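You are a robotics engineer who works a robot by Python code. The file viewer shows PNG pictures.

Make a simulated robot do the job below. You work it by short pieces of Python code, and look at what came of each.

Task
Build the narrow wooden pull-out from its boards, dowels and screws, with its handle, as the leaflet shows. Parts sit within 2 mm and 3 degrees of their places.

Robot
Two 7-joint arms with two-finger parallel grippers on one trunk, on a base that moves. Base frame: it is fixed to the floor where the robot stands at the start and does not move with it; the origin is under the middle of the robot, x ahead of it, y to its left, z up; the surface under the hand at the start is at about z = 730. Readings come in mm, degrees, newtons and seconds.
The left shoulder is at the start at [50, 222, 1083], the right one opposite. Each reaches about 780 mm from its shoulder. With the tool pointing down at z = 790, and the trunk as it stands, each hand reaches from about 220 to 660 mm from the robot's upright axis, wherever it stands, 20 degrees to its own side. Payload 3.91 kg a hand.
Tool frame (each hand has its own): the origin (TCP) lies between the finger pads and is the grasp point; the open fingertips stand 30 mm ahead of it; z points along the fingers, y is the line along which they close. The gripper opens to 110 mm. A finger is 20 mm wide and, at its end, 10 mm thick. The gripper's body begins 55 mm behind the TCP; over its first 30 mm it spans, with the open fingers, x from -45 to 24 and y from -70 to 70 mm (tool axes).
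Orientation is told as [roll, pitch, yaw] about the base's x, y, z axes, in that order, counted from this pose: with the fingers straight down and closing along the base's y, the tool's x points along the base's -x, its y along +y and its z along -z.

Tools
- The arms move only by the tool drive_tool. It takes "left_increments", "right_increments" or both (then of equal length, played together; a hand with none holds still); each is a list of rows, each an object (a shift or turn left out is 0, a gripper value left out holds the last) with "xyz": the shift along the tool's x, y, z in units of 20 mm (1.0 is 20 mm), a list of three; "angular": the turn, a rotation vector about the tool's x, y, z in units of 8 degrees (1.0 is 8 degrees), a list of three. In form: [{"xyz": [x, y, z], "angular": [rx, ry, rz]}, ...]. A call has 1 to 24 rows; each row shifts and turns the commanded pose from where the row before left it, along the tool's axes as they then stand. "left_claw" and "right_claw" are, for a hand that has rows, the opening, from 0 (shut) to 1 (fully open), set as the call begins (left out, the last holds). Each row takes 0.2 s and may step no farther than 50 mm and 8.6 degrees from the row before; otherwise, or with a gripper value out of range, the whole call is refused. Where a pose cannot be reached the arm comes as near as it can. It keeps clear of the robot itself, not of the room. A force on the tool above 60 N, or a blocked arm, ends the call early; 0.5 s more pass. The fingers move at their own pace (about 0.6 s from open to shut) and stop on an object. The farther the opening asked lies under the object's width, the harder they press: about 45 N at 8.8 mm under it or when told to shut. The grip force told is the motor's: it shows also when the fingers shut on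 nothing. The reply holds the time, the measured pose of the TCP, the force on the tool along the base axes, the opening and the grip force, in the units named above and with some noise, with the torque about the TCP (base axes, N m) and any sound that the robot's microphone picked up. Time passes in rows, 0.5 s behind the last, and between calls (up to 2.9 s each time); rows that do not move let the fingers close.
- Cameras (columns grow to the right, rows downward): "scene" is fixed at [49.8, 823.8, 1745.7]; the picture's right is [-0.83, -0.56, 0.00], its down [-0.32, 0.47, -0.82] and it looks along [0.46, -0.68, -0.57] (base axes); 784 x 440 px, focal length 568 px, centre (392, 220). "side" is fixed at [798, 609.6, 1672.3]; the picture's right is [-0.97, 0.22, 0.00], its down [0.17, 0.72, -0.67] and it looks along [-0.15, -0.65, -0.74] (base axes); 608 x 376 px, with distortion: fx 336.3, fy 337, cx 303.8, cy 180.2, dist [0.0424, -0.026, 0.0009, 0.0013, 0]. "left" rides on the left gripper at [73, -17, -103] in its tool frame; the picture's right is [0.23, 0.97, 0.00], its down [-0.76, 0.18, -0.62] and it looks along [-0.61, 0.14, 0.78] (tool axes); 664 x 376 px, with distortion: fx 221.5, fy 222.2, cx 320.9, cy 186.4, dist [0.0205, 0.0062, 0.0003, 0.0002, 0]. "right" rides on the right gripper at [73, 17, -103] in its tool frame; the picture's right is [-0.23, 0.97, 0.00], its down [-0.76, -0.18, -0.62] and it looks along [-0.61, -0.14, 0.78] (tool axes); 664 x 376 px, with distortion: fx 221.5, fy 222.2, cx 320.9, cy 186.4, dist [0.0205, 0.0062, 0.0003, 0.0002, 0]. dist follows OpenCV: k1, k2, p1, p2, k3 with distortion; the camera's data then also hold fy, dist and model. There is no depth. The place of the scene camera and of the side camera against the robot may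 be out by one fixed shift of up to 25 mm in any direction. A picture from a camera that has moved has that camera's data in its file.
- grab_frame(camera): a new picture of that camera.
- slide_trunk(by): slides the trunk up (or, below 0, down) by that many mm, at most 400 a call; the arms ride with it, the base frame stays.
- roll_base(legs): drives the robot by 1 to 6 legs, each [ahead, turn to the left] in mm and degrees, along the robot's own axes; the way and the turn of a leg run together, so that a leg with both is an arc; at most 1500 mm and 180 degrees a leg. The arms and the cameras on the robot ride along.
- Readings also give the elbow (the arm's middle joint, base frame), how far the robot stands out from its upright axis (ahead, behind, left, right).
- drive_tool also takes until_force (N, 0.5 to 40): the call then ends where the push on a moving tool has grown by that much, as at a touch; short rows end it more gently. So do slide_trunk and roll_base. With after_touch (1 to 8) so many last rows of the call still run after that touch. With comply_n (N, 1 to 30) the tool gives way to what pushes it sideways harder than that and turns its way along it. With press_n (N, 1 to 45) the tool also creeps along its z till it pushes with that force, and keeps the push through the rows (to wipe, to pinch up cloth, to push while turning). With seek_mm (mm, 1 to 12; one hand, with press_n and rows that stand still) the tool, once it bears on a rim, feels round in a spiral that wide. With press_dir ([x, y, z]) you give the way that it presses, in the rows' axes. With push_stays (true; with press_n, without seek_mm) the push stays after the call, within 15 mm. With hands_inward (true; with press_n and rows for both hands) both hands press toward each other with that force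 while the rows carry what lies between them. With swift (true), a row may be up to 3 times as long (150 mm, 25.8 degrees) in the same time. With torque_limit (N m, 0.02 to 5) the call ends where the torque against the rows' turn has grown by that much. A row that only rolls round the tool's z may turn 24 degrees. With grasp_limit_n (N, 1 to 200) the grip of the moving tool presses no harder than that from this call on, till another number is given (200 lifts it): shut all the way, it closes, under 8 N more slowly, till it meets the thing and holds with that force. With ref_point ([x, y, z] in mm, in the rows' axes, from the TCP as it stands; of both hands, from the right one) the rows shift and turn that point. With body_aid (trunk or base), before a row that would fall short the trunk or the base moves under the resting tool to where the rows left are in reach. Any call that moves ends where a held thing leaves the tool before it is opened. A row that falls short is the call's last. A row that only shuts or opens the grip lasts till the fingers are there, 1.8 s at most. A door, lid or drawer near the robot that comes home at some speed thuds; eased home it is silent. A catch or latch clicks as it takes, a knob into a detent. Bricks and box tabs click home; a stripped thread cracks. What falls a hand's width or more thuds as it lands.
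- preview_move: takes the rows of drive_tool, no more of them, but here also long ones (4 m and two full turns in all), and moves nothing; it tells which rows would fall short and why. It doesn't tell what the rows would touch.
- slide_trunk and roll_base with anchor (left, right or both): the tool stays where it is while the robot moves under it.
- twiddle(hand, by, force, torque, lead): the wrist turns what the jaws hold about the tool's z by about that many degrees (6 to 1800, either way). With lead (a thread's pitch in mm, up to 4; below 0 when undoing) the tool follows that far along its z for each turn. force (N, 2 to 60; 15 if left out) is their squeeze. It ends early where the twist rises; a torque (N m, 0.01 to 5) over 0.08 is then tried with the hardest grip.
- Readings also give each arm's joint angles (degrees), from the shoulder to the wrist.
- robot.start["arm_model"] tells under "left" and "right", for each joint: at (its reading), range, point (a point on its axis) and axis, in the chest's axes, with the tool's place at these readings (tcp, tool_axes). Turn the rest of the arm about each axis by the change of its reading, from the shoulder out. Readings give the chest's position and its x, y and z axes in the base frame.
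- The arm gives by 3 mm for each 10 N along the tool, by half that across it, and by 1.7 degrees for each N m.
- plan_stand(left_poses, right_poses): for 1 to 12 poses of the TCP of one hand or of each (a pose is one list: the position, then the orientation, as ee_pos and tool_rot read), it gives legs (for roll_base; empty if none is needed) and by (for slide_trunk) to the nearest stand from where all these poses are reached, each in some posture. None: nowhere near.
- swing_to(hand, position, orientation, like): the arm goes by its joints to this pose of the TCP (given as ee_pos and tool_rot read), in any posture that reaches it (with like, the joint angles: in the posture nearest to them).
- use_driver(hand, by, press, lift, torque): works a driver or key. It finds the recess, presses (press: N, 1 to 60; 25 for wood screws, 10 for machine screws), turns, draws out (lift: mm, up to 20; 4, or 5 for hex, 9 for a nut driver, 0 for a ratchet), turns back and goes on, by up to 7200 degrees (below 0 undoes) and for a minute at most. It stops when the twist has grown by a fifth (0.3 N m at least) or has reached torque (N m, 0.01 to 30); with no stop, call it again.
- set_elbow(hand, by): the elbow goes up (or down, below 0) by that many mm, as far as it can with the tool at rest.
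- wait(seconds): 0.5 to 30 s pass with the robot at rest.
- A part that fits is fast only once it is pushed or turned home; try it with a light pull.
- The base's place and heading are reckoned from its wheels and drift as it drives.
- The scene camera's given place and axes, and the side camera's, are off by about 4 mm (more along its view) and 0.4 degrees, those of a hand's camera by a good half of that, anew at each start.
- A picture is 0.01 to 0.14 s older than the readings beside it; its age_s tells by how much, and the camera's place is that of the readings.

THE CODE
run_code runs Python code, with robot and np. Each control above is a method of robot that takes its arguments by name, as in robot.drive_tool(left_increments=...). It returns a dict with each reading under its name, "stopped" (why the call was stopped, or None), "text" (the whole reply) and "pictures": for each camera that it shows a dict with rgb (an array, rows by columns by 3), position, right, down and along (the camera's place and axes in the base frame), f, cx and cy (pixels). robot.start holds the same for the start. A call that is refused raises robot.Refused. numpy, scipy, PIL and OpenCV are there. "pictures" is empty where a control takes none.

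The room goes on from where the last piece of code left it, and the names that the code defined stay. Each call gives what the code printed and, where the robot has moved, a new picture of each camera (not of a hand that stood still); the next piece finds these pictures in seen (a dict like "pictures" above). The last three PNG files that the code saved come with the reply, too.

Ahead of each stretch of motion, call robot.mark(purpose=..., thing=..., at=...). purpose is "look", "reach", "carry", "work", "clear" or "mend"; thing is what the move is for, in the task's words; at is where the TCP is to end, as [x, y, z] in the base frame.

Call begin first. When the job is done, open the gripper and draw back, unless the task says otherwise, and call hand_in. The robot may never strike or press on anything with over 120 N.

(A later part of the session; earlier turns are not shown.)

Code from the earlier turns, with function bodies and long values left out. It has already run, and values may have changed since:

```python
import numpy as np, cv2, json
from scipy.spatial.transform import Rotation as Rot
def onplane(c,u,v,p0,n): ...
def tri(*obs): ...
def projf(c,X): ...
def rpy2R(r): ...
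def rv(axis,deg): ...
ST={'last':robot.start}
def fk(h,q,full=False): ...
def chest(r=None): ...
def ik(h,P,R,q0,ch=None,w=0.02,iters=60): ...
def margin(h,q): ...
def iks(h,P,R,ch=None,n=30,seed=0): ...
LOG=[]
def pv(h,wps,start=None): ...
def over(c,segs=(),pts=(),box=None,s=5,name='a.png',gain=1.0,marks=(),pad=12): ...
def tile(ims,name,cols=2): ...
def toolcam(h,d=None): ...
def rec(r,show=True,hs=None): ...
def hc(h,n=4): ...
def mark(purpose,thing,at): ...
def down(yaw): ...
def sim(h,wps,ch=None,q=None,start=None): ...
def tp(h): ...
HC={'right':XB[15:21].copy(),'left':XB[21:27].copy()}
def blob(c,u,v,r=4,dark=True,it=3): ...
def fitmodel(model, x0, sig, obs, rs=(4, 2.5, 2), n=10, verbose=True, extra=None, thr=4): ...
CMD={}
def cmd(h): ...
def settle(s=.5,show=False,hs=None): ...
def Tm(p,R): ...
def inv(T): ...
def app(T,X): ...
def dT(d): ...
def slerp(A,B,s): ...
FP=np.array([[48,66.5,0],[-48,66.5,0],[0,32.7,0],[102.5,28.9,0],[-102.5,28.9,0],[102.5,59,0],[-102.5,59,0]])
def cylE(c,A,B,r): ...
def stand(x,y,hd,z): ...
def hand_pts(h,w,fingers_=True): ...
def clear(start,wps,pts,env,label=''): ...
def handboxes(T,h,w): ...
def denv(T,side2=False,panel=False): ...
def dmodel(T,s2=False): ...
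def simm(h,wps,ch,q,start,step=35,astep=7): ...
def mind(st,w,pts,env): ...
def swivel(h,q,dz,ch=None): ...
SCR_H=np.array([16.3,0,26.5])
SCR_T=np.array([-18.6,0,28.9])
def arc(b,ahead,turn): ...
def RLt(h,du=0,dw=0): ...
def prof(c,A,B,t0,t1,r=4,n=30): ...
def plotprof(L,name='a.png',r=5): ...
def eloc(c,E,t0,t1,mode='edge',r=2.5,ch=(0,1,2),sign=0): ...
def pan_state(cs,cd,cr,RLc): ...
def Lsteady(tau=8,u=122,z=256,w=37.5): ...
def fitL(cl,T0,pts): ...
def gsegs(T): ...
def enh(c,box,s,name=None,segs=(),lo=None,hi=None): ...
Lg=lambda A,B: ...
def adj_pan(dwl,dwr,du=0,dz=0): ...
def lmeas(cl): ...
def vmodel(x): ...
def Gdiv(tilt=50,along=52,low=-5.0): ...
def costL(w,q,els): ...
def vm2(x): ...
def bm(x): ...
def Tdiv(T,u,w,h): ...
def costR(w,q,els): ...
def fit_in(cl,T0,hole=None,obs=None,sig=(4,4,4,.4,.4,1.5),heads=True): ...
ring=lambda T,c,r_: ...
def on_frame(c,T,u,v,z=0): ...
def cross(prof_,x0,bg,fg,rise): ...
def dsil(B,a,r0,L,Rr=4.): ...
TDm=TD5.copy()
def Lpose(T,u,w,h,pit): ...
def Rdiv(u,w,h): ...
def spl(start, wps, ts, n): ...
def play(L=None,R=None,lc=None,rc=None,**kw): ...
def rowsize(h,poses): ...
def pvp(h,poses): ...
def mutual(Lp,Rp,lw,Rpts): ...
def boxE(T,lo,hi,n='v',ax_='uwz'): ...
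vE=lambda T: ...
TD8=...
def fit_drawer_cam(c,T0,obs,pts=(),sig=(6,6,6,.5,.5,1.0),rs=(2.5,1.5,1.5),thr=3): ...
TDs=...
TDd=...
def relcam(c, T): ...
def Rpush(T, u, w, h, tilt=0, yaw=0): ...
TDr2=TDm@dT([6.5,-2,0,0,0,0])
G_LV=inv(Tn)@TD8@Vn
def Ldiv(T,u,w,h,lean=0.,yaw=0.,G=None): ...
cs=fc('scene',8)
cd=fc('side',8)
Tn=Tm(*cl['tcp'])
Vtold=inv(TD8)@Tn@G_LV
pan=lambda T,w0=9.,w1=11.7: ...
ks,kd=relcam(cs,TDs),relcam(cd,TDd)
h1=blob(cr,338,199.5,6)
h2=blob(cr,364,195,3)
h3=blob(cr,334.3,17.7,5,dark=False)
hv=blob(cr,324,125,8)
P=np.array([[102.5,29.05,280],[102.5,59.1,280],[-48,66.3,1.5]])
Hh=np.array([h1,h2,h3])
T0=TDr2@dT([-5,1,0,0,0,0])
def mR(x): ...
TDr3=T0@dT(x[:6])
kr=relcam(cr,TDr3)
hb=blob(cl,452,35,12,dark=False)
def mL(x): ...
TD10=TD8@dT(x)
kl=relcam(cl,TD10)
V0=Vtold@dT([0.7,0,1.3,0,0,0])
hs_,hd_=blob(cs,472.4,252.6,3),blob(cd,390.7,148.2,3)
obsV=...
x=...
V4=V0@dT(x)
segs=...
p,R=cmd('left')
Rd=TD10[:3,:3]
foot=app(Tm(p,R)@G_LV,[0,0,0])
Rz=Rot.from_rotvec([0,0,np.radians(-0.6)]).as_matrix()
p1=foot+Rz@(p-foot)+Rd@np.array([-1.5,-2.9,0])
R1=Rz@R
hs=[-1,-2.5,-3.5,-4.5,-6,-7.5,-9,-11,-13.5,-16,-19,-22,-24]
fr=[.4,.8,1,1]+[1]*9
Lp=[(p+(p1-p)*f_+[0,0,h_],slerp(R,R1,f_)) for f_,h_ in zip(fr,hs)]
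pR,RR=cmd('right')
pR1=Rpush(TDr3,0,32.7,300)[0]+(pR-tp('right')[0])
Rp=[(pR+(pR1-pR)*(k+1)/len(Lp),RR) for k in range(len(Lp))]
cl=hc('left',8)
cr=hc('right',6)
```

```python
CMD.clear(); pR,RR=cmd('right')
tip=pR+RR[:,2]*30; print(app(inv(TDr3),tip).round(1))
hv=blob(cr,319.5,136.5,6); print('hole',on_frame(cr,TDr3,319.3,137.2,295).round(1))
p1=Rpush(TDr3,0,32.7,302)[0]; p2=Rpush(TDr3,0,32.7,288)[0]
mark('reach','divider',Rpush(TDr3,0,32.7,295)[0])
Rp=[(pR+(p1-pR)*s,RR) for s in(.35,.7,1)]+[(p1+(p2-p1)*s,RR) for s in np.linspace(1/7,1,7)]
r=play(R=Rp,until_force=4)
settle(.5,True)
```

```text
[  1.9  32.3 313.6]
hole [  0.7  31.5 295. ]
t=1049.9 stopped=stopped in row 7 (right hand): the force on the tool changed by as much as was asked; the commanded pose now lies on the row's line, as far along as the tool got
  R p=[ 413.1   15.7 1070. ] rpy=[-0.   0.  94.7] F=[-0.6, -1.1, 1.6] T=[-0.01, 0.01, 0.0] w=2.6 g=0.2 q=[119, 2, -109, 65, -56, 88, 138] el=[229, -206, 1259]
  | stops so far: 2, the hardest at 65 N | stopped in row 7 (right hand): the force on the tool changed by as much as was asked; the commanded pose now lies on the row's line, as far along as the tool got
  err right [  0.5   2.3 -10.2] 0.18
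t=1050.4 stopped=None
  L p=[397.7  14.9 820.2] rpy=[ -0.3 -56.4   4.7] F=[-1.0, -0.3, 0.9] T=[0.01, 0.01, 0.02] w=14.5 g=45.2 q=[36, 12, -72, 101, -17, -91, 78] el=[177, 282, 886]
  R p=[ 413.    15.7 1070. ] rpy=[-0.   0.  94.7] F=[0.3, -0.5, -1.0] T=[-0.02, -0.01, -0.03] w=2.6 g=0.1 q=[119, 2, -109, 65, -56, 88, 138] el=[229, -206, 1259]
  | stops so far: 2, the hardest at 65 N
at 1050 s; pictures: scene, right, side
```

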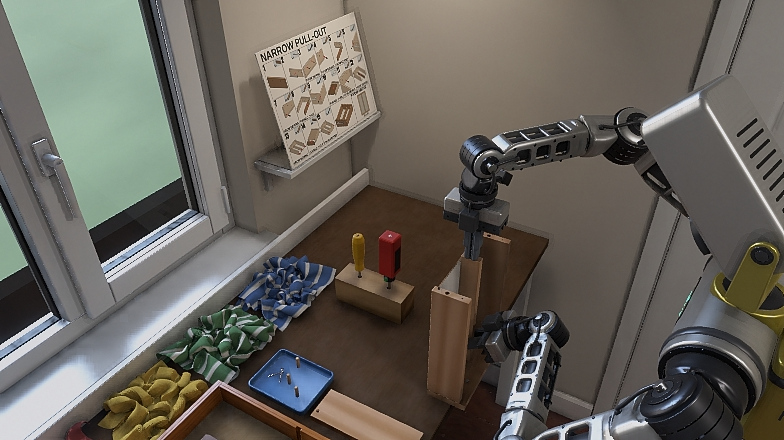

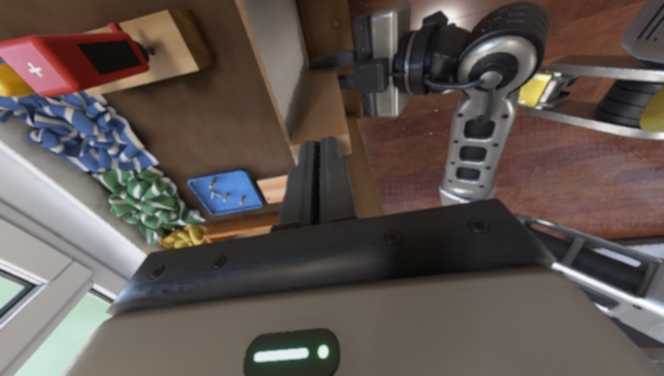

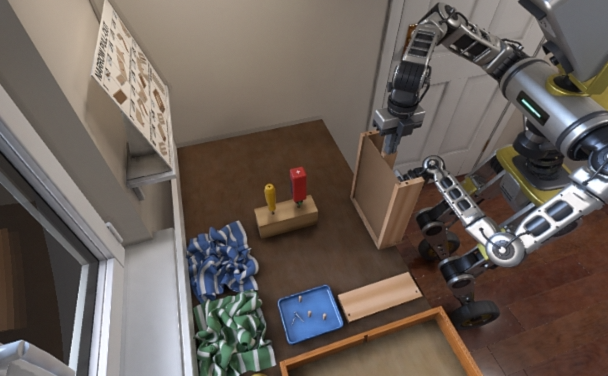

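```python
CMD.clear(); pR,RR=cmd('right'); pL,RL=cmd('left')
mark('work','divider',pR+[0,0,-16])
r=play([(pL,RL)],[(pR+[0,0,-2.5],RR)],lc=0.168)
r=robot.drive_tool(right_increments=[{'xyz':[0,0,0]}]*9,press_n=45); rec(r); CMD.pop('right',None)
cl=hc('left',8); cr=hc('right',6)
enh(cl,(290,20,390,140),8,name='a.png'); over(cr,box=(200,0,450,250),s=4,name='b.png');
```

```text
t=1051.0 stopped=None
  L p=[397.5  14.7 820.4] rpy=[ -0.4 -56.4   4.7] F=[0.4, 0.4, -0.5] T=[-0.03, 0.02, -0.01] w=18.6 g=0.1 q=[36, 12, -72, 101, -17, -91, 78] el=[174, 282, 888]
  R p=[ 412.7   15.9 1070.1] rpy=[-0.1 -0.  94.7] F=[-0.7, 0.2, 5.4] T=[-0.02, 0.07, 0.02] w=2.6 g=0.4 q=[119, 2, -109, 65, -57, 88, 138] el=[229, -206, 1259]
  | stops so far: 2, the hardest at 65 N
  err left [ 0.2  0.1 -0.2] 0.05
  err right [ 0.3 -0.2 -2.6] 0.07
t=1053.4 stopped=None
  L p=[396.5  15.1 821.3] rpy=[ -0.3 -56.4   4.7] F=[1.2, 1.0, 0.6] T=[-0.01, -0.02, 0.01] w=18.6 g=0.0 q=[36, 12, -72, 101, -17, -91, 78] el=[177, 283, 887]
  R p=[ 413.    16.7 1055.5] rpy=[-0.6 -0.4 94.7] F=[0.1, -0.7, 43.3] T=[-0.19, 0.42, 0.18] w=2.6 g=0.1 q=[118, 3, -110, 67, -58, 85, 139] el=[228, -205, 1251]
  | stops so far: 2, the hardest at 65 N
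at 1053 s; pictures: scene, right, left, side, a.png, b.png
```

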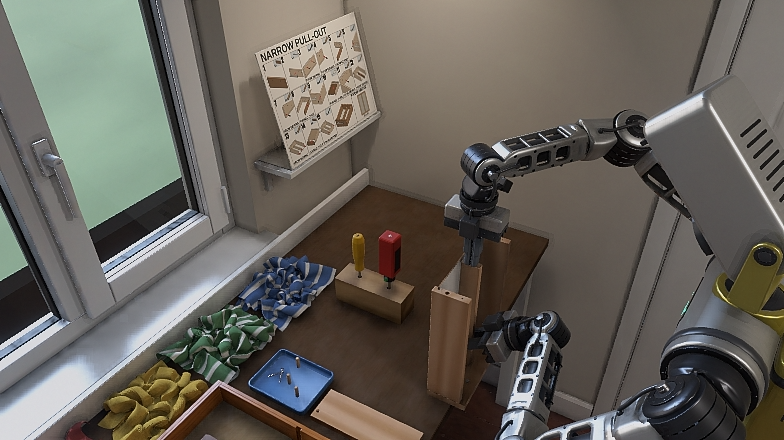

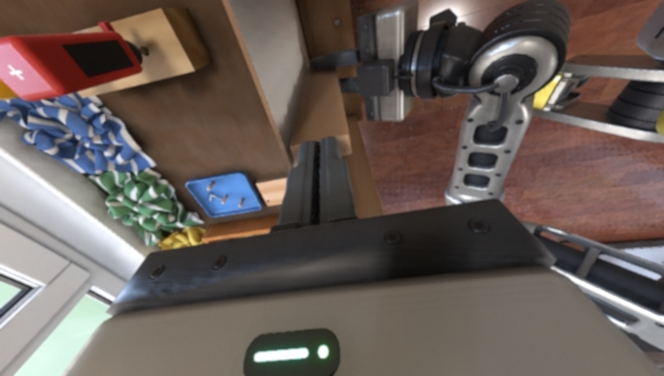

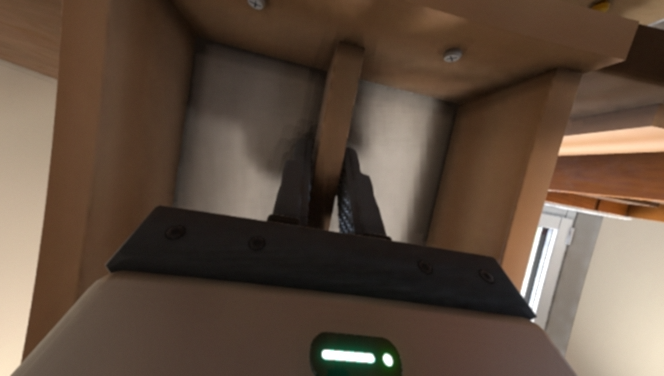

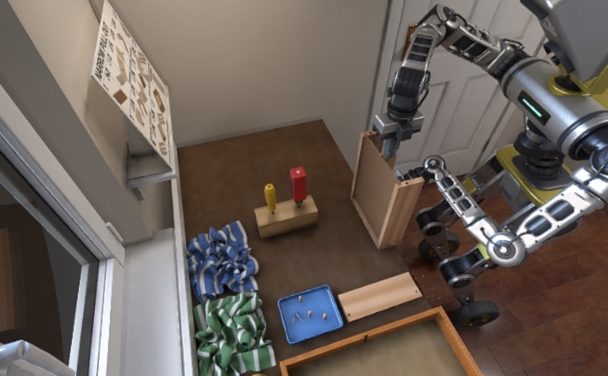

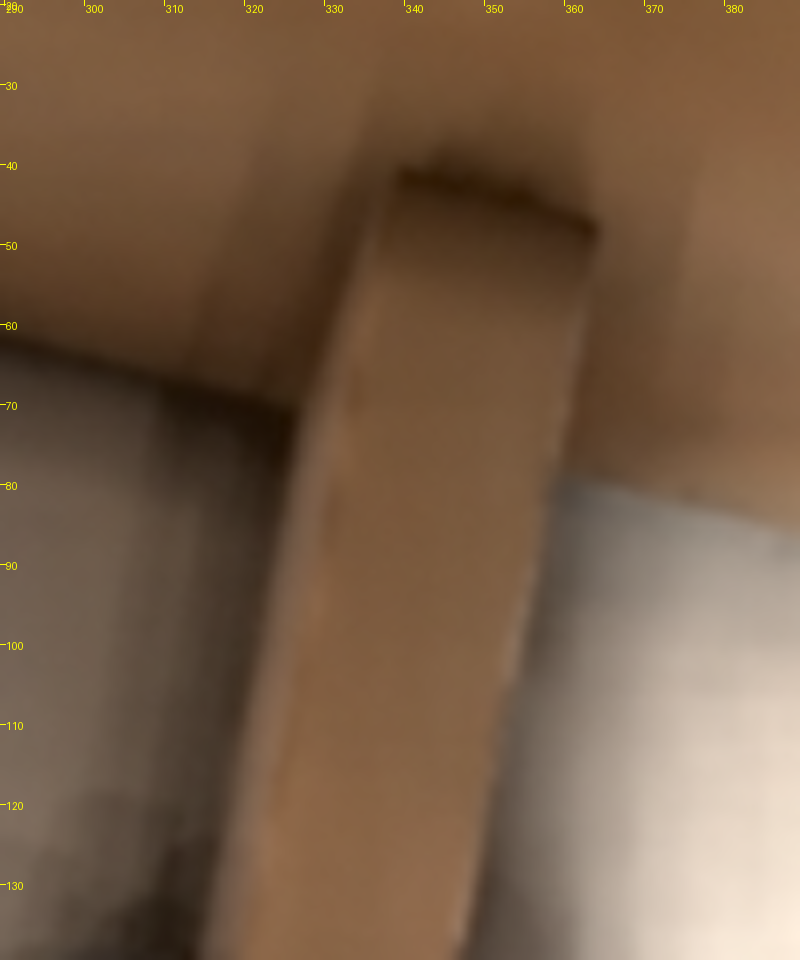

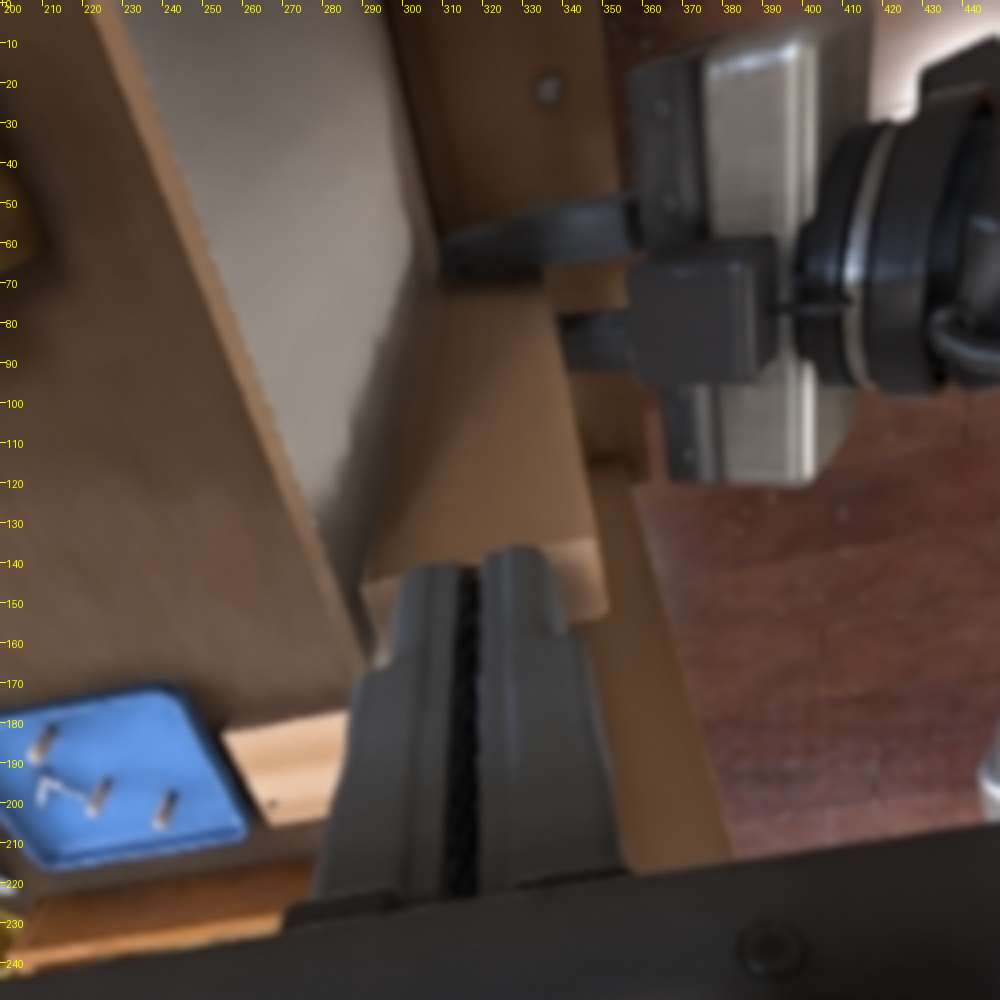

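```python
hb=np.array([blob(cl,453,56,12,dark=False)])
def mL(x):
    return dmodel(TD10@dT(x))
x=fitmodel(mL,np.zeros(6),(3,3,3,.3,.3,.7),[(cl,'fw11',(.87,.98)),(cl,'fz11',(.2,.9)),(cl,'fu11',(.75,.99)),(cl,'fu10',(.9,.99)),(cl,'az11',(.03,.4)),(cl,'bz01',(.2,.7))],rs=(4,2,2),thr=1.2,extra=lambda x:(projf(cl,app(TD10@dT(x),FP[0]+[0,0,2]))[0]-hb[0])/1.5)
TD11=TD10@dT(x); kl=relcam(cl,TD11)
V0=Tm(np.array([0,32.7,0]),np.eye(3)); segs=[np.array(v) for v in vE(V0).values()]+[np.array(v) for k,v in dmodel(np.eye(4)).items() if k[0]!='k']+[ring(np.eye(4),[48,66.3,1],4.7),ring(np.eye(4),[-48,66.3,1],4.7)]
enh(kl,(230,0,480,130),5,segs=segs,name='a.png'); enh(kl,(320,25,380,85),14,segs=segs,name='b.png')
for uv in((339.5,40.6),(351.5,43.6),(363.5,47.4)): print(app(np.eye(4),onplane(kl,*uv,[0,52.7,0],[0,1.,0])).round(2))
```

```text
fit [ 0.9   0.21 -0.29 -0.06 -0.08 -0.02] [('fw11', 10, 0.24, 0.55), ('fz11', 10, -0.02, 0.07), ('fu11', 8, -0.03, 0.2), ('fu10', 8, -0.14, 0.35), ('az11', 10, 0.32, 0.68), ('bz01', 8, -0.01, 0.07)]
[-6.91 52.7   0.94]
[-0.32 52.7   0.77]
[ 6.46 52.7   0.99]
at 1053 s; pictures: a.png, b.png
```

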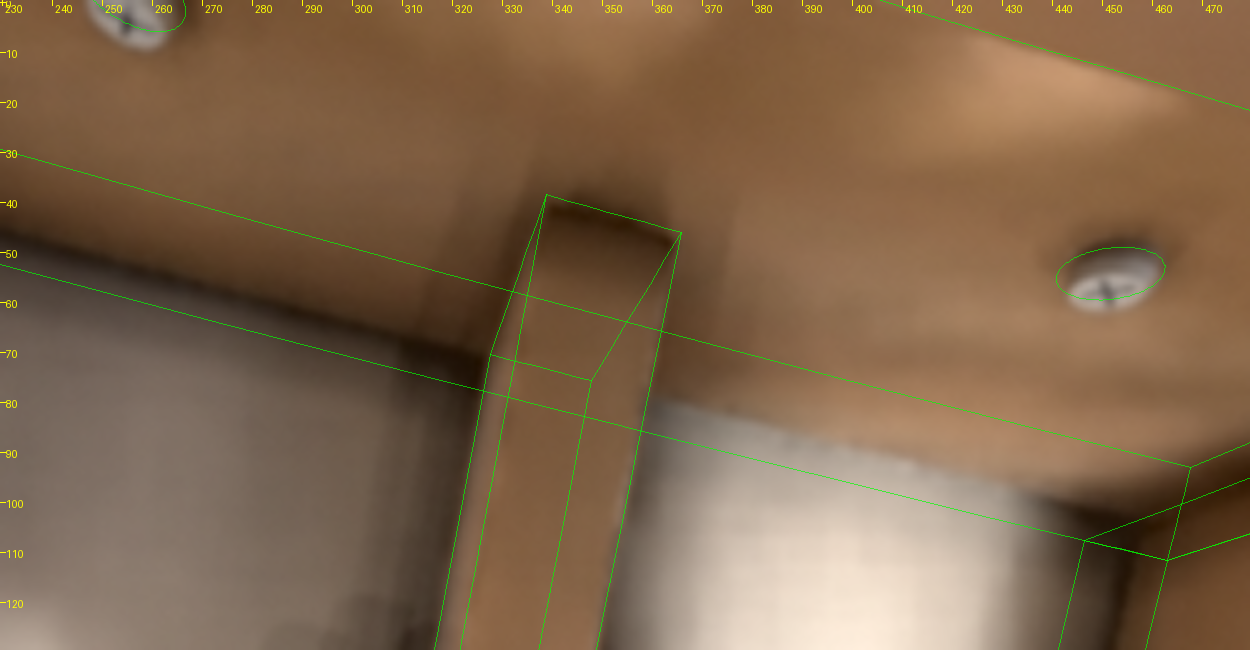

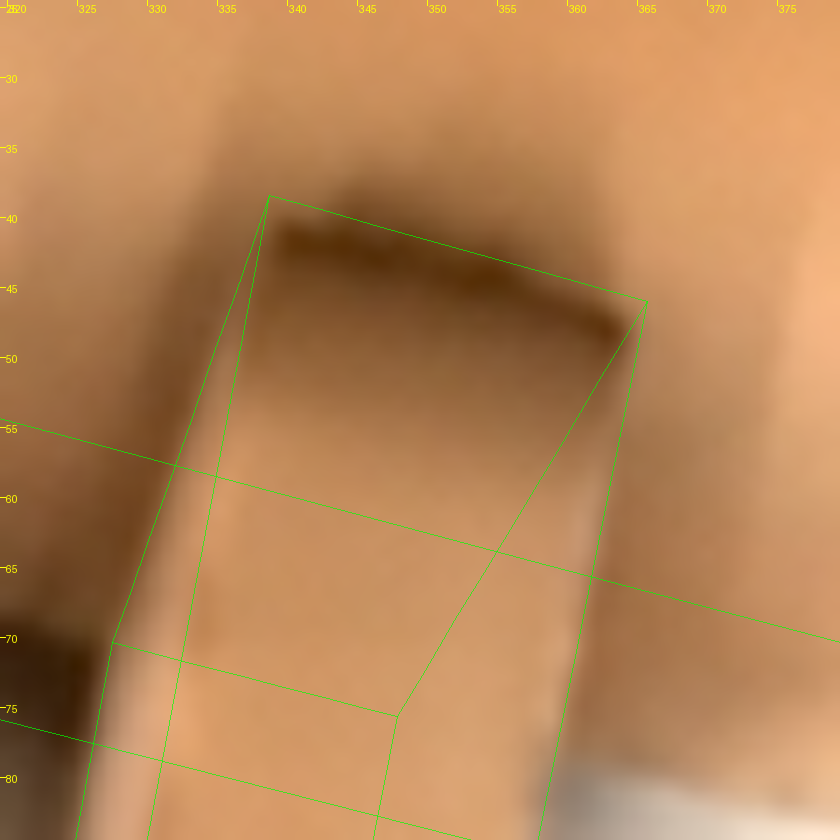

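```python
print([k for k in LOG[-1].keys()])
last=None
for i,e in enumerate(LOG):
    if not(120<=i<=300): continue
    b=e.get('robot x, y and heading') or [v for k,v in e.items() if k.startswith('robot x')][0]
    s='%d t%.0f b%s c%.0f'%(i,e['t'],np.round(b).astype(int).tolist(),e['chest position'][2])
    for h in('left','right'):
        s+=' |%s %s %s w%.0f'%(h[0],np.round(e[h+'_ee_pos']).astype(int).tolist(),np.round(e[h+'_tool_rot']).astype(int).tolist(),e[h+'_grip_width'])
    key=np.r_[e['left_ee_pos'],e['right_ee_pos'],b,e['left_grip_width']*3,e['right_grip_width']*3]
    if last is None or np.abs(key-last).max()>25: print(s); last=key
```

```text
41, 1034] [-90, 1, 161] w50
191 t551 b[-17, 52, -37] c1234 |l [648, -46, 976] [0, -1, -87] w42 |r [395, -42, 1033] [-90, 1, 161] w50
196 t576 b[-17, 52, -37] c1234 |l [649, -47, 906] [0, -1, -87] w42 |r [395, -40, 1033] [-90, 1, 161] w50
197 t583 b[-17, 52, -37] c1234 |l [649, -48, 906] [0, -1, -87] w66 |r [395, -40, 1033] [-90, 1, 161] w50
198 t584 b[-17, 52, -37] c1234 |l [647, -38, 1006] [0, -1, -87] w66 |r [395, -40, 1033] [-90, 1, 161] w50
199 t586 b[-17, 52, -37] c1238 |l [655, 218, 998] [0, 0, -87] w22 |r [395, -41, 1033] [-90, 1, 161] w50
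200 t593 b[-17, 52, -37] c1238 |l [656, 218, 998] [0, 0, -87] w22 |r [361, -7, 1032] [-125, 74, 77] w50
201 t596 b[-17, 52, -37] c1233 |l [656, 218, 998] [0, 0, -87] w22 |r [360, 5, 948] [90, 0, -70] w50
202 t599 b[-17, 52, -37] c1056 |l [655, 219, 822] [0, 0, -87] w22 |r [359, 5, 769] [90, 0, -70] w50
203 t607 b[-17, 52, -37] c1056 |l [654, 228, 790] [0, 0, -88] w22 |r [358, 5, 766] [94, -2, -70] w54
207 t625 b[-17, 52, -37] c1056 |l [654, 227, 780] [0, 0, -88] w6 |r [355, 3, 767] [94, -2, -70] w53
208 t626 b[-17, 52, -37] c1056 |l [653, 226, 850] [0, 0, -88] w6 |r [351, 4, 775] [94, -2, -70] w53
209 t628 b[-55, 81, -37] c1058 |l [617, 254, 849] [0, 0, -88] w6 |r [316, 31, 774] [94, -2, -70] w53
210 t631 b[-55, 82, -37] c1058 |l [617, 254, 849] [0, 0, -88] w6 |r [337, -7, 745] [103, 0, -90] w53
211 t638 b[-55, 82, -37] c1058 |l [617, 254, 849] [0, 0, -88] w6 |r [364, -5, 717] [104, 1, -90] w53
212 t655 b[-55, 82, -37] c1058 |l [617, 254, 849] [0, 0, -88] w6 |r [361, -6, 715] [104, 2, -90] w90
213 t657 b[-55, 82, -37] c1058 |l [617, 254, 849] [0, 0, -88] w6 |r [327, -75, 724] [94, 2, -68] w90
214 t660 b[-55, 82, -37] c1057 |l [617, 254, 849] [0, 0, -88] w6 |r [327, -155, 795] [-26, 42, 162] w104
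215 t664 b[-55, 82, -37] c1058 |l [617, 254, 849] [0, 0, -88] w6 |r [339, -227, 801] [0, -28, 94] w104
216 t666 b[-55, 82, -37] c1137 |l [616, 256, 929] [0, 0, -88] w6 |r [340, -225, 880] [0, -28, 94] w104
217 t668 b[71, -8, -38] c1139 |l [740, 161, 930] [0, 0, -88] w6 |r [458, -317, 883] [0, -28, 94] w104
219 t673 b[72, -9, -38] c1137 |l [427, -90, 823] [0, 0, -88] w6 |r [459, -318, 883] [0, -28, 94] w104
220 t674 b[72, -9, -38] c1137 |l [425, -93, 794] [0, 0, -88] w6 |r [459, -318, 883] [0, -28, 94] w104
224 t679 b[72, -9, -38] c1136 |l [423, -92, 777] [0, 0, -88] w19 |r [459, -317, 882] [0, -28, 94] w104
225 t680 b[72, -9, -38] c1136 |l [424, -93, 823] [0, 0, -87] w19 |r [460, -317, 882] [0, -28, 94] w104
226 t683 b[72, -9, -38] c1136 |l [699, 237, 878] [0, 0, -88] w19 |r [460, -279, 778] [0, -28, 93] w104
227 t685 b[72, -9, -38] c1136 |l [699, 237, 878] [0, 0, -88] w19 |r [459, -253, 763] [0, -28, 93] w104
228 t686 b[72, -9, -38] c1136 |l [699, 237, 878] [0, 0, -88] w19 |r [459, -253, 763] [0, -28, 93] w75
229 t689 b[72, -9, -38] c1136 |l [717, 266, 858] [0, 0, 15] w8 |r [437, -199, 884] [47, 14, 13] w75
230 t693 b[72, -9, -38] c1134 |l [733, 292, 805] [0, 0, 104] w8 |r [417, -118, 893] [0, 62, -87] w75
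232 t695 b[72, -9, -38] c1134 |l [733, 292, 806] [0, 0, 104] w8 |r [417, -116, 864] [0, 62, -88] w75
235 t699 b[72, -9, -38] c1135 |l [733, 291, 806] [0, 0, 104] w8 |r [416, -116, 853] [0, 63, -87] w104
236 t700 b[72, -9, -38] c1135 |l [733, 291, 806] [0, 0, 104] w8 |r [414, -144, 891] [0, 62, -87] w104
237 t702 b[72, -9, -38] c1134 |l [733, 291, 806] [0, 0, 104] w8 |r [419, -88, 1073] [0, -1, -87] w4
240 t706 b[72, -9, -38] c1133 |l [734, 292, 807] [0, 0, 103] w8 |r [419, -92, 1100] [0, 0, -87] w4
241 t707 b[72, -9, -38] c1131 |l [731, 292, 770] [0, 0, 103] w8 |r [419, -92, 1100] [0, 0, -87] w4
246 t713 b[72, -9, -38] c1131 |l [732, 292, 814] [0, 0, 103] w3 |r [419, -92, 1100] [0, 0, -87] w4
247 t715 b[72, -9, -38] c1133 |l [763, 73, 983] [6, 38, 96] w3 |r [419, -92, 1100] [0, 0, -87] w4
248 t717 b[-14, 53, -37] c1132 |l [678, 138, 983] [6, 38, 96] w3 |r [334, -28, 1101] [0, 0, -87] w4
249 t718 b[-14, 53, -37] c1053 |l [677, 136, 904] [6, 38, 96] w3 |r [334, -29, 1022] [0, 0, -87] w4
250 t720 b[-14, 53, -37] c1053 |l [677, 136, 903] [6, 38, 96] w3 |r [283, -165, 913] [24, 15, -77] w4
251 t723 b[-14, 53, -37] c1052 |l [677, 136, 903] [6, 38, 96] w3 |r [320, -56, 718] [90, 0, -45] w85
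252 t728 b[-14, 53, -37] c1054 |l [677, 136, 903] [6, 38, 96] w3 |r [369, 6, 719] [90, 0, -70] w85
253 t733 b[-14, 53, -37] c1054 |l [677, 136, 903] [6, 38, 96] w3 |r [369, 5, 720] [90, 0, -70] w50
254 t740 b[-14, 53, -37] c1054 |l [677, 136, 902] [6, 38, 96] w3 |r [336, -4, 768] [90, 0, -57] w50
255 t743 b[-14, 53, -37] c1232 |l [679, 138, 1079] [6, 38, 96] w3 |r [338, -5, 946] [90, 0, -57] w50
256 t750 b[-14, 53, -37] c1232 |l [678, 138, 1081] [6, 38, 96] w3 |r [403, -183, 1063] [-122, -82, 131] w50
257 t753 b[-14, 53, -37] c1232 |l [678, 137, 1081] [6, 38, 96] w3 |r [473, -127, 1061] [-90, 0, 82] w50
258 t758 b[-14, 53, -37] c1232 |l [677, 138, 1081] [6, 38, 96] w3 |r [469, -126, 1036] [-90, 0, 82] w50
261 t766 b[-14, 53, -37] c1231 |l [511, 3, 1066] [-3, 86, 78] w3 |r [469, -126, 1036] [-90, 0, 82] w50
262 t771 b[-14, 53, -37] c1231 |l [482, 5, 1055] [13, 85, 93] w3 |r [469, -126, 1036] [-90, 0, 82] w50
267 t784 b[-14, 53, -37] c1231 |l [477, 2, 1037] [2, 86, 82] w13 |r [470, -126, 1036] [-90, 0, 82] w50
269 t791 b[-14, 53, -37] c1231 |l [649, -47, 1010] [0, 0, 92] w79 |r [470, -126, 1036] [-90, 0, 82] w50
270 t797 b[-14, 53, -37] c1231 |l [650, -48, 906] [0, 0, 92] w79 |r [470, -126, 1036] [-90, 0, 82] w50
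271 t798 b[-14, 53, -37] c1231 |l [650, -48, 906] [0, 0, 92] w42 |r [470, -126, 1036] [-90, 0, 82] w50
272 t800 b[-14, 53, -37] c1231 |l [650, -46, 1009] [0, 0, 93] w42 |r [470, -126, 1036] [-90, 0, 82] w50
273 t809 b[-14, 53, -37] c1231 |l [471, -28, 1234] [-1, 0, 60] w42 |r [470, -126, 1036] [-90, 0, 82] w50
275 t840 b[-14, 53, -37] c1234 |l [474, -24, 1196] [0, 1, 61] w42 |r [468, -127, 1035] [-90, 0, 82] w50
276 t845 b[-14, 53, -37] c1236 |l [650, -46, 980] [0, 0, 92] w42 |r [468, -127, 1035] [-90, 0, 82] w50
277 t852 b[-14, 53, -37] c1236 |l [650, -48, 905] [0, 1, 92] w42 |r [469, -126, 1034] [-90, 0, 82] w50
278 t856 b[-14, 53, -37] c1236 |l [649, -47, 905] [0, 0, 92] w66 |r [469, -126, 1035] [-90, 0, 82] w50
279 t860 b[-14, 53, -37] c1239 |l [621, 240, 1069] [0, -15, 15] w66 |r [469, -126, 1034] [-90, 0, 82] w50
280 t866 b[-14, 53, -37] c1230 |l [622, 238, 1069] [0, -15, 15] w66 |r [406, -184, 1056] [-165, -86, 175] w50
281 t871 b[-14, 53, -37] c1230 |l [622, 238, 1069] [0, -15, 15] w66 |r [339, -2, 947] [90, 0, -57] w50
282 t880 b[-14, 53, -37] c1053 |l [622, 239, 890] [0, -15, 15] w66 |r [340, -2, 771] [90, 0, -57] w50
283 t886 b[-14, 53, -37] c1053 |l [622, 239, 890] [0, -15, 15] w66 |r [368, 8, 724] [90, 0, -71] w50
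286 t903 b[-14, 53, -37] c1054 |l [621, 239, 890] [0, -15, 15] w66 |r [367, 8, 720] [90, 0, -71] w90
287 t905 b[-14, 53, -37] c1054 |l [622, 239, 890] [0, -15, 15] w66 |r [314, -149, 757] [90, 0, -61] w90
288 t910 b[-14, 53, -37] c1054 |l [621, 239, 890] [0, -15, 15] w66 |r [464, -249, 812] [0, -35, 5] w33
290 t919 b[62, 26, -4] c1237 |l [620, 241, 890] [0, -15, 16] w66 |r [467, -248, 811] [0, -35, 5] w33
291 t921 b[62, 26, -4] c1237 |l [620, 241, 890] [0, -15, 16] w66 |r [656, -226, 771] [0, -35, 5] w33
293 t925 b[62, 26, -4] c1237 |l [619, 242, 890] [0, -15, 16] w66 |r [609, -232, 763] [0, -36, 5] w33
294 t929 b[62, 26, -4] c1237 |l [620, 242, 890] [0, -15, 15] w66 |r [414, -256, 762] [0, -36, 5] w33
295 t933 b[62, 26, -4] c1237 |l [620, 241, 890] [0, -15, 15] w66 |r [382, -243, 793] [-26, -55, 72] w33
296 t936 b[62, 26, -4] c1237 |l [620, 241, 890] [0, -15, 15] w66 |r [309, -250, 838] [-89, 0, 88] w33
297 t938 b[62, 26, -4] c1130 |l [620, 241, 891] [0, -15, 15] w66 |r [307, -252, 733] [-89, 0, 88] w33
298 t941 b[62, 26, -4] c1130 |l [621, 242, 891] [0, -15, 15] w66 |r [367, -252, 731] [-90, 0, 88] w33
299 t942 b[62, 26, -4] c1130 |l [621, 242, 891] [0, -15, 15] w66 |r [367, -252, 731] [-90, 0, 88] w2
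300 t944 b[62, 26, -4] c1236 |l [622, 241, 889] [0, -15, 15] w66 |r [365, -252, 836] [-90, 0, 88] w2
at 1053 s; pictures: none, as the robot has not moved
```

```python
TDn=TDm.copy()
HR=[app(TDn,[102.5,29.05,280]),app(TDn,[0,32.7,280]),app(TDn,[-102.5,29.05,280])]
SR=[app(TDn,[102.5,59.1,295]),app(TDn,[-102.5,59.1,295])]
print(np.round(HR,1),np.round(SR,1))
seedsL=[np.array(q,float) for q in([40,20,-60,95,0,-90,70],[100,60,-100,96,-45,76,112],[-27,128,41,125,122,-77,54],[120,5,-107,60,-55,90,130],[60,60,-30,90,60,-70,0],[20,80,0,100,90,-80,0])]
import time
def bestik(h,P_,R_,S,seeds,free7=True):
    b=(-99,None,None)
    for q0 in seeds:
        q,e,a,J=ik(h,P_,R_,q0,S,iters=40)
        if e<1 and a<.5:
            # climb margin by swivel
            for sgn in(1,-1):
                qq=q.copy()
                for k in range(10):
                    m=margin(h,qq); m=m[:6].min() if free7 else m.min(); el=S[1].T@(J[3]-S[0]); 
                    p,T,pts,axs=fk(h,qq,True)
                    if m>b[0] and abs(pts[3][1])>170 and pts[3][1]*(1 if h=='left' else -1)>0: b=(m,qq.copy(),S[1]@pts[3]+S[0])
                    Jm=np.vstack([np.cross(axs,p-pts).T/200,axs.T]); nn=np.linalg.svd(Jm)[2][-1]
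                    if k==0: nprev=nn*sgn
                    nn=nn*np.sign(nn@nprev); nprev=nn
                    qq,e,a,_=ik(h,P_,R_,qq+nn*14,S,iters=8)
                    if e>1 or a>.5: break
    return b
print(ST['last']['left_joint angles'],ST['last']['right_joint angles'])
for e in (LOG[207],LOG[220],LOG[230],LOG[242],LOG[262],LOG[270],LOG[273]): print(np.round(e['left_joint angles']),np.round(e['left_elbow']),np.round(e['left_ee_pos']),np.round(e['left_tool_rot']))
t0=time.time(); print(bestik('left',HR[0]+[0,0,55],down(0),stand(72,-9,-38,1140),seedsL)); print(time.time()-t0)
```

```text
[[ 408.6  118.7 1025. ]
 [ 413.2   16.3 1025. ]
 [ 425.1  -85.6 1025. ]] [[ 378.7  116.3 1040. ]
 [ 395.1  -88.  1040. ]]
[36.5, 11.9, -71.6, 101.2, -16.9, -90.7, 77.9] [117.6, 2.9, -109.7, 66.8, -57.7, 85.4, 139.0]
[ 78.  74. -91.  70.  91. -77. -54.] [ 406.  363. 1035.] [654. 227. 780.] [  0.   0. -88.]
[  92.   38. -126.  120.   73.  -60.   36.] [ 544.  124. 1136.] [425. -93. 794.] [  0.   0. -88.]
[  91.   79. -125.   58.  110.  -62.  115.] [ 476.  324. 1124.] [733. 292. 805.] [  0.  -0. 104.]
[  81.   76. -122.   53.  115.  -57.  110.] [ 484.  311. 1105.] [732. 294. 767.] [  0.   0. 103.]
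[ -4.  42.  12. 104. 121. -64. 110.] [ 286.  358. 1010.] [ 482.    5. 1055.] [13. 85. 93.]
[ 64.  26. -50.  39.  55. -87. 136.] [ 427.  137. 1118.] [650. -48. 906.] [-0.  0. 92.]
[ 117.   47.  -90.   94.  110. -108.  147.] [ 434.  247. 1326.] [ 471.  -28. 1234.] [-1.  0. 60.]
(-99, None, None)
0.3324253559112549
at 1053 s; pictures: none, as the robot has not moved
```

```python
def top(h,P_,R_,S,n=16,k=1):
    s=iks(h,P_,R_,S,n=n); out=[]
    for m,q,el in s:
        e=S[1].T@(el-S[0]); mm=margin(h,q)[:6].min()
        if e[1]*(1 if h=='left' else -1)>100: out.append((round(mm),q.round().astype(int).tolist(),el.round().astype(int).tolist()))
    out.sort(key=lambda x:-x[0]); return out[:k]
t0=time.time()
for b in((72,-9,-38,1140),(72,-9,-38,1200),(110,40,-20,1160),(130,80,0,1160),(130,40,0,1160),(100,80,-10,1160),(30,60,-20,1160)):
    S=stand(*b); print(b)
    for lab,P_ in(('dw6',np.array([712,229,781.])),('dw5',np.array([699,273,781.])),('h1',HR[0]+[0,0,55]),('h3',HR[2]+[0,0,55])):
        print('   ',lab,top('left',P_,down(b[2]),S,n=24))
print(time.time()-t0)
```

```text
(72, -9, -38, 1140)
    dw6 [(36, [10, 69, -16, 70, 72, -79, -13], [448, 329, 1033])]
    dw5 [(42, [-4, 75, -8, 71, 79, -73, -17], [435, 353, 1057])]
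    h1 []
    h3 [(20, [138, 45, -116, 124, -57, 82, -111], [492, 193, 1301])]
(72, -9, -38, 1200)
    dw6 [(38, [11, 58, -11, 61, 61, -77, -19], [442, 301, 1046])]
    dw5 [(41, [2, 62, -6, 61, 66, -74, -23], [429, 326, 1058])]
    h1 []
    h3 [(16, [138, 41, -128, 128, -63, 68, -110], [492, 178, 1367])]
(110, 40, -20, 1160)
    dw6 [(31, [81, 48, -116, 65, 99, -58, 16], [500, 358, 1119])]
    dw5 [(36, [45, 53, -54, 69, -113, 79, -170], [446, 398, 1033])]
    h1 [(4, [-12, 141, 37, 140, 136, -63, 62], [357, 376, 1390])]
    h3 [(34, [132, 11, -112, 105, -51, 71, -100], [457, 189, 1352])]
(130, 80, 0, 1160)
    dw6 [(33, [73, 10, -97, 36, 88, -70, 27], [462, 336, 1069])]
    dw5 [(43, [72, 20, -95, 47, 85, -70, 29], [452, 385, 1070])]
    h1 [(21, [135, 21, -108, 123, -53, 70, -92], [384, 393, 1358])]
    h3 [(7, [109, -16, -85, 81, -72, 92, -82], [445, 202, 1253])]
(130, 40, 0, 1160)
    dw6 [(37, [72, 16, -96, 39, 87, -70, 25], [458, 324, 1070])]
    dw5 [(42, [76, 24, -105, 47, 94, -66, 24], [450, 364, 1086])]
    h1 [(16, [137, 30, -111, 128, -54, 72, -95], [369, 393, 1350])]
    h3 [(15, [105, -8, -82, 91, -75, 95, -79], [461, 199, 1240])]
(100, 80, -10, 1160)
    dw6 [(40, [75, 23, -104, 42, 96, -67, 20], [472, 342, 1084])]
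    dw5 [(37, [78, 32, -110, 51, 99, -63, 20], [465, 383, 1099])]
    h1 [(18, [137, 32, -113, 126, -55, 72, -99], [395, 397, 1346])]
    h3 [(17, [124, -6, -104, 85, -54, 78, -97], [422, 199, 1321])]
(30, 60, -20, 1160)
    dw6 []
    dw5 [(26, [58, 30, -37, 28, 47, -80, -11], [418, 301, 1033])]
    h1 [(20, [141, 48, -125, 124, -59, 78, -117], [358, 399, 1319])]
    h3 [(31, [127, 9, -116, 89, -52, 75, -114], [391, 195, 1331])]
41.612963914871216
at 1053 s; pictures: none, as the robot has not moved
```

```python
print(SCR_H,SCR_T)
DWS=[np.array([661,290,781.]),np.array([699,273,781.]),np.array([712,229,781.])]
qL=np.array(ST['last']['left_joint angles']); chn=chest(); b0=(-69.6,34.8,-4.3)
def ride(P_,R_,b0,b1,dz=0):
    Rz=rv([0,0,1],b1[2]-b0[2]); return Rz@(np.array(P_)-[b0[0],b0[1],0])+[b1[0],b1[1],dz],Rz@R_
Rv=down(4.6)
def roundtrip(b1,z,verbose=True):
    S=stand(*b1,z); hov=(DWS[0]+[0,0,70],Rv); pre=ride(*hov,b1,b0,chn[0][2]-z)
    q,e,mm,els=simm('left',[Lpose(TDm,0,125,95,52),(np.array([330,150,880.]),rpy2R([0,-35,5])),pre],chn,qL,tp('left'))
    out=[('pre',round(e,1),round(mm),q.round().astype(int).tolist())]; st=hov
    for d,H in zip(DWS,(HR[2],HR[1],HR[0])):
        up=(d+[0,0,70],Rv); mid=((d+H)/2*[1,1,0]+[25,25,1060],Rv); hv_=(H+[0,0,58],Rv); dn=(H+[0,0,30],Rv)
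        q,e,mm,els=simm('left',([mid0,up] if d is not DWS[0] else [])+[(d,Rv)],S,q,st); out.append(('pick',round(e,1),round(mm),q.round().astype(int).tolist()))
        q,e,mm,els=simm('left',[up,mid,(H+[25,25,85],Rv),hv_,dn],S,q,(d,Rv)); out.append(('ins',round(e,1),round(mm),q.round().astype(int).tolist(),els[-1].round().astype(int).tolist())); st=hv_; mid0=mid
    print(b1,z)
    for o in out: print('    ',*o)
for b1,z in(((120,70,-4.3),1121),((120,70,-4.3),1170),((110,70,-12),1140),((90,70,-12),1140)): roundtrip(b1,z)
```

```text
[16.3  0.  26.5] [-18.6   0.   28.9]
(120, 70, -4.3) 1121
     pre 0.0 6 [51, 29, -36, 76, 48, -108, 32]
     pick 0.0 12 [45, 28, -38, 72, 45, -98, 31]
     ins 0.0 2 [97, -12, -73, 85, 96, -106, 107] [465, 188, 1162]
     pick 0.0 3 [69, 30, -79, 57, 74, -80, 35]
     ins 0.0 2 [97, 7, -72, 108, 103, -106, 113] [482, 284, 1162]
     pick 0.0 3 [70, 22, -81, 49, 75, -79, 36]
     ins 0.0 2 [97, 28, -70, 125, 110, -105, 110] [464, 390, 1162]
(120, 70, -4.3) 1170
     pre 0.0 6 [48, 28, -38, 72, 46, -101, 31]
     pick 0.0 19 [43, 27, -40, 65, 44, -91, 29]
     ins 0.0 2 [87, -12, -73, 88, 86, -107, 108] [467, 187, 1161]
     pick 0.0 4 [63, 26, -76, 49, 70, -76, 31]
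     ins 0.0 2 [86, 7, -72, 112, 93, -107, 114] [485, 282, 1158]
     pick 0.0 4 [65, 17, -78, 39, 71, -75, 31]
     ins 0.0 2 [86, 27, -69, 129, 99, -107, 111] [468, 387, 1157]
(110, 70, -12) 1140
     pre 0.0 6 [43, 39, -31, 81, 50, -105, 34]
     pick 0.0 15 [38, 37, -33, 76, 47, -95, 32]
     ins 0.0 2 [93, -3, -73, 92, 94, -107, 112] [488, 184, 1162]
     pick 0.0 3 [64, 41, -77, 62, 75, -77, 37]
     ins 0.0 2 [93, 16, -72, 115, 101, -106, 118] [503, 278, 1162]
     pick 0.0 4 [66, 33, -79, 56, 75, -77, 39]
     ins 0.0 2 [94, 37, -69, 131, 108, -105, 114] [482, 386, 1163]
(90, 70, -12) 1140
     pre 0.0 6 [47, 37, -32, 74, 49, -104, 31]
     pick 0.0 16 [42, 35, -34, 69, 47, -94, 29]
     ins 0.0 2 [93, -2, -73, 89, 92, -107, 108] [469, 187, 1160]
     pick 0.0 3 [65, 37, -77, 54, 75, -77, 33]
     ins 0.0 2 [93, 17, -72, 112, 100, -107, 113] [483, 283, 1159]
     pick 0.0 4 [68, 29, -79, 46, 76, -77, 33]
     ins 0.0 2 [93, 38, -69, 128, 106, -106, 109] [461, 390, 1160]
at 1053 s; pictures: none, as the robot has not moved
```

```python
def roundtrip(b1,z,dz=110):
    S=stand(*b1,z); hov=(DWS[0]+[0,0,70],Rv); pre=ride(*hov,b1,b0,chn[0][2]-z); print(b1,z,pre[0].round())
    q,e,mm,els=simm('left',[Lpose(TDm,0,125,95,52),(np.array([330,150,880.]),rpy2R([0,-35,5])),pre],chn,qL,tp('left'))
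    out=[('pre',round(e,1),round(mm),q.round().astype(int).tolist(),els[-1].round().astype(int).tolist())]; st=hov
    if dz: q=swivel('left',q,dz,S); out.append(('sw',q.round().astype(int).tolist(),ik('left',*hov,q,S)[3][3].round()))
    for d,H in zip(DWS,(HR[2],HR[1],HR[0])):
        up=(d+[0,0,70],Rv); mid=((d+H)/2*[1,1,0]+[25,25,1030],rpy2R([0,-12,4.6])); hv_=(H+[0,0,58],Rv); dn=(H+[0,0,30],Rv)
        q,e,mm,els=simm('left',([mid0,up] if d is not DWS[0] else [])+[(d,Rv)],S,q,st); out.append(('pick',round(e,1),round(mm),q.round().astype(int).tolist(),els[-1].round().astype(int).tolist()))
        q,e,mm,els=simm('left',[up,mid,(H+[35,25,75],Rv),hv_,dn],S,q,(d,Rv)); out.append(('ins',round(e,1),round(mm),q.round().astype(int).tolist(),els[-1].round().astype(int).tolist())); st=hv_; mid0=mid
    for o in out: print('    ',*o)
for ah,z in((200,1121),(170,1121),(200,1170)): roundtrip(tuple(np.round(arc(b0,ah,0),1)),z,180)
```

```text
(np.float64(129.8), np.float64(19.8), np.float64(-4.3)) 1121 [462. 305. 852.]
     pre 0.0 6 [49, 36, -34, 78, 51, -107, 28] [199, 403, 971]
     sw [100, 44, -124, 78, 104, -66, 37] [ 429.  421. 1153.]
     pick 0.0 22 [92, 42, -125, 74, 102, -58, 37] [442, 407, 1118]
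     ins 0.0 22 [128, 0, -100, 98, 127, -77, 99] [432, 198, 1300]
     pick 0.0 24 [89, 34, -123, 61, 107, -61, 31] [463, 371, 1106]
     ins 0.0 24 [133, 18, -104, 119, 128, -73, 98] [414, 296, 1316]
     pick 0.0 24 [88, 27, -122, 55, 109, -62, 33] [477, 336, 1101]
     ins 0.0 12 [140, 39, -111, 132, 127, -76, 90] [371, 399, 1301]
(np.float64(99.9), np.float64(22.1), np.float64(-4.3)) 1121 [492. 303. 852.]
     pre 0.0 6 [54, 32, -36, 68, 49, -104, 24] [220, 383, 983]
     sw [103, 36, -133, 67, 115, -63, 30] [ 421.  390. 1166.]
     pick 0.0 14 [94, 34, -133, 63, 114, -56, 29] [432, 375, 1125]
     ins 0.0 13 [134, -3, -110, 93, 136, -72, 89] [382, 190, 1321]
     pick 0.0 14 [89, 26, -130, 46, 120, -61, 22] [449, 334, 1102]
     ins 0.0 13 [141, 15, -115, 113, 135, -67, 87] [362, 283, 1343]
     pick 0.0 13 [87, 18, -129, 39, 122, -63, 23] [458, 296, 1091]
     ins 0.0 12 [148, 34, -124, 127, 132, -69, 79] [322, 380, 1334]
(np.float64(129.8), np.float64(19.8), np.float64(-4.3)) 1170 [462. 305. 803.]
     pre 0.0 6 [45, 35, -36, 74, 49, -100, 27] [191, 400, 957]
     sw [97, 41, -129, 74, 106, -59, 36] [ 441.  407. 1188.]
     pick 0.0 17 [87, 38, -129, 68, 106, -52, 35] [453, 388, 1146]
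     ins 0.0 16 [126, -2, -106, 101, 124, -69, 101] [438, 188, 1338]
     pick 0.0 17 [84, 30, -127, 53, 112, -55, 28] [470, 350, 1128]
     ins 0.0 16 [133, 15, -112, 122, 124, -64, 100] [420, 280, 1363]
     pick 0.0 15 [82, 22, -127, 47, 114, -57, 29] [481, 314, 1121]
     ins 0.0 8 [140, 35, -122, 136, 121, -65, 91] [377, 383, 1358]
at 1053 s; pictures: none, as the robot has not moved
```

```python
CMD.clear(); pR,RR=cmd('right'); RR=down(94.7)
for P_,rp in(((290,-330,1040),(0,-35,40)),((300,-320,1020),(0,-45,25)),((280,-330,1060),(0,-25,60))):
    Rw=[(pR+[-5,-8,55],RR),(np.array([370,-120,1105.]),slerp(RR,rpy2R(rp),.35)),(np.array(P_,float),rpy2R(rp))]
    print(pv('right',Rw),end=' '); sim('right',Rw)
    clear((pR+[0,0,20],RR),Rw,hand_pts('right',3),denv(TDr3,True,True))
```

```text
every row is in reach   sim right q [ 136.   94. -119.  119.  -74.   73.  163.] err 0.0 minmargin 8 elbow [ -56. -489. 1114.] y -489.0 -205.0 zmin 1114.0
  clear  {'side2': (53, [379, -88, 1106]), 'panel': (20, [413, 17, 1075])}
right hand would fall short: row 3 (row 3: joint 3, 7 at its end (1 is at the shoulder); short by 108.0 mm and 26.0 degrees; another posture of the arm reaches the last pose; with body_aid the robot looks for a place from which the rows are in reach)   sim right q [ 16. 119. -26. 129. -63.  23. 169.] err 8.5 minmargin 2 elbow [ -80. -453. 1259.] y -489.0 -205.0 zmin 1146.0
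  clear  {'side2': (53, [379, -88, 1106]), 'panel': (20, [413, 17, 1075])}
every row is in reach   sim right q [ 135.   84. -116.  111.  -64.   86.  144.] err 0.0 minmargin 22 elbow [ -22. -488. 1149.] y -488.0 -205.0 zmin 1149.0
  clear  {'side2': (54, [379, -88, 1106]), 'panel': (20, [413, 17, 1075])}
at 1053 s; pictures: scene, side
```

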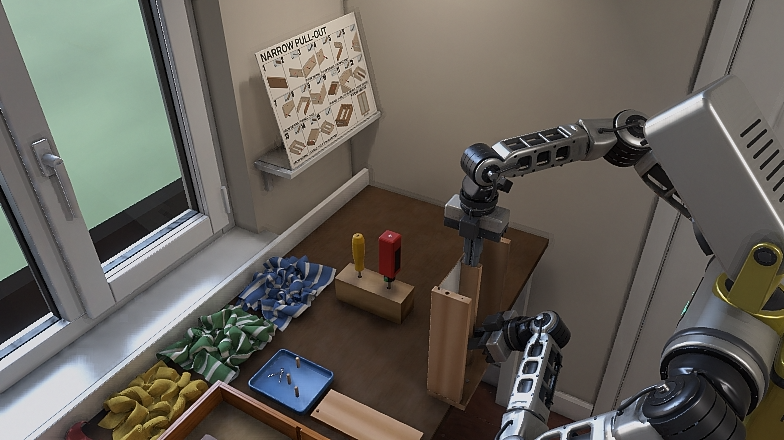

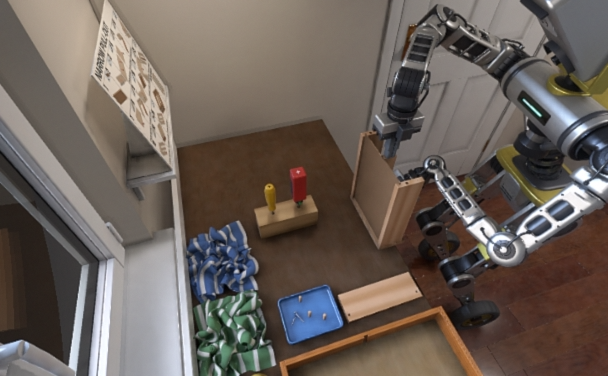

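```python
b1=arc(b0,195,0); S1=stand(*b1,1121)
for P_,rp in(((370,-265,1080),(0,-25,105)),((390,-250,1080),(0,-25,110)),((400,-250,1090),(0,-20,115)),((420,-230,1080),(0,-25,120)),((420,-250,1060),(0,-30,120))):
    Rw=[(pR+[0,-8,55],RR),(np.array([410,-110,1105.]),slerp(RR,rpy2R(rp),.4)),(np.array(P_,float),rpy2R(rp))]
    print(pv('right',Rw),end=' '); sim('right',Rw)
    Pa,Ra=ride(*Rw[-1],b0,b1); hb_=handboxes(Tm(Pa,Ra),'right',3)
    print('    after roll',Pa.round(),'dist to L at hole 3',round(mind((HR[2]+[0,0,90],Rv),[(HR[2]+[0,0,30],Rv)],hand_pts('left',22),hb_)),end=' ')
    c_=toolcam('right',HC['right']); c_={**c_,'position':Pa+Ra@c_['position'],'right':Ra@c_['right'],'down':Ra@c_['down'],'along':Ra@c_['along']}
    print(projf(c_,HR).round().tolist())
```

```text
every row is in reach   sim right q [ 116.   53. -105.   80.  -51.   95.  100.] err 0.0 minmargin 20 elbow [ 120. -429. 1203.] y -429.0 -201.0 zmin 1203.0
    after roll [ 564. -280. 1080.] dist to L at hole 3 127 [[376.0, 237.0], [389.0, 224.0], [403.0, 204.0]]
every row is in reach   sim right q [ 114.   47. -104.   73.  -50.   97.   94.] err 0.0 minmargin 18 elbow [ 145. -409. 1206.] y -409.0 -201.0 zmin 1206.0
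    after roll [ 584. -265. 1080.] dist to L at hole 3 124 [[371.0, 238.0], [386.0, 224.0], [406.0, 203.0]]
every row is in reach   sim right q [ 115.   43. -105.   69.  -53.  100.   90.] err 0.0 minmargin 15 elbow [ 157. -394. 1217.] y -394.0 -201.0 zmin 1217.0
    after roll [ 594. -265. 1090.] dist to L at hole 3 127 [[361.0, 252.0], [378.0, 237.0], [399.0, 214.0]]
every row is in reach   sim right q [ 110.   37. -103.   59.  -51.  102.   83.] err 0.0 minmargin 13 elbow [ 184. -369. 1206.] y -369.0 -201.0 zmin 1206.0
    after roll [ 614. -245. 1080.] dist to L at hole 3 131 [[354.0, 240.0], [375.0, 226.0], [402.0, 206.0]]
every row is in reach   sim right q [ 107.   38. -102.   55.  -49.  104.   78.] err 0.0 minmargin 11 elbow [ 184. -376. 1190.] y -376.0 -201.0 zmin 1190.0
    after roll [ 614. -265. 1060.] dist to L at hole 3 154 [[350.0, 234.0], [369.0, 224.0], [395.0, 209.0]]
at 1053 s; pictures: scene, side
```

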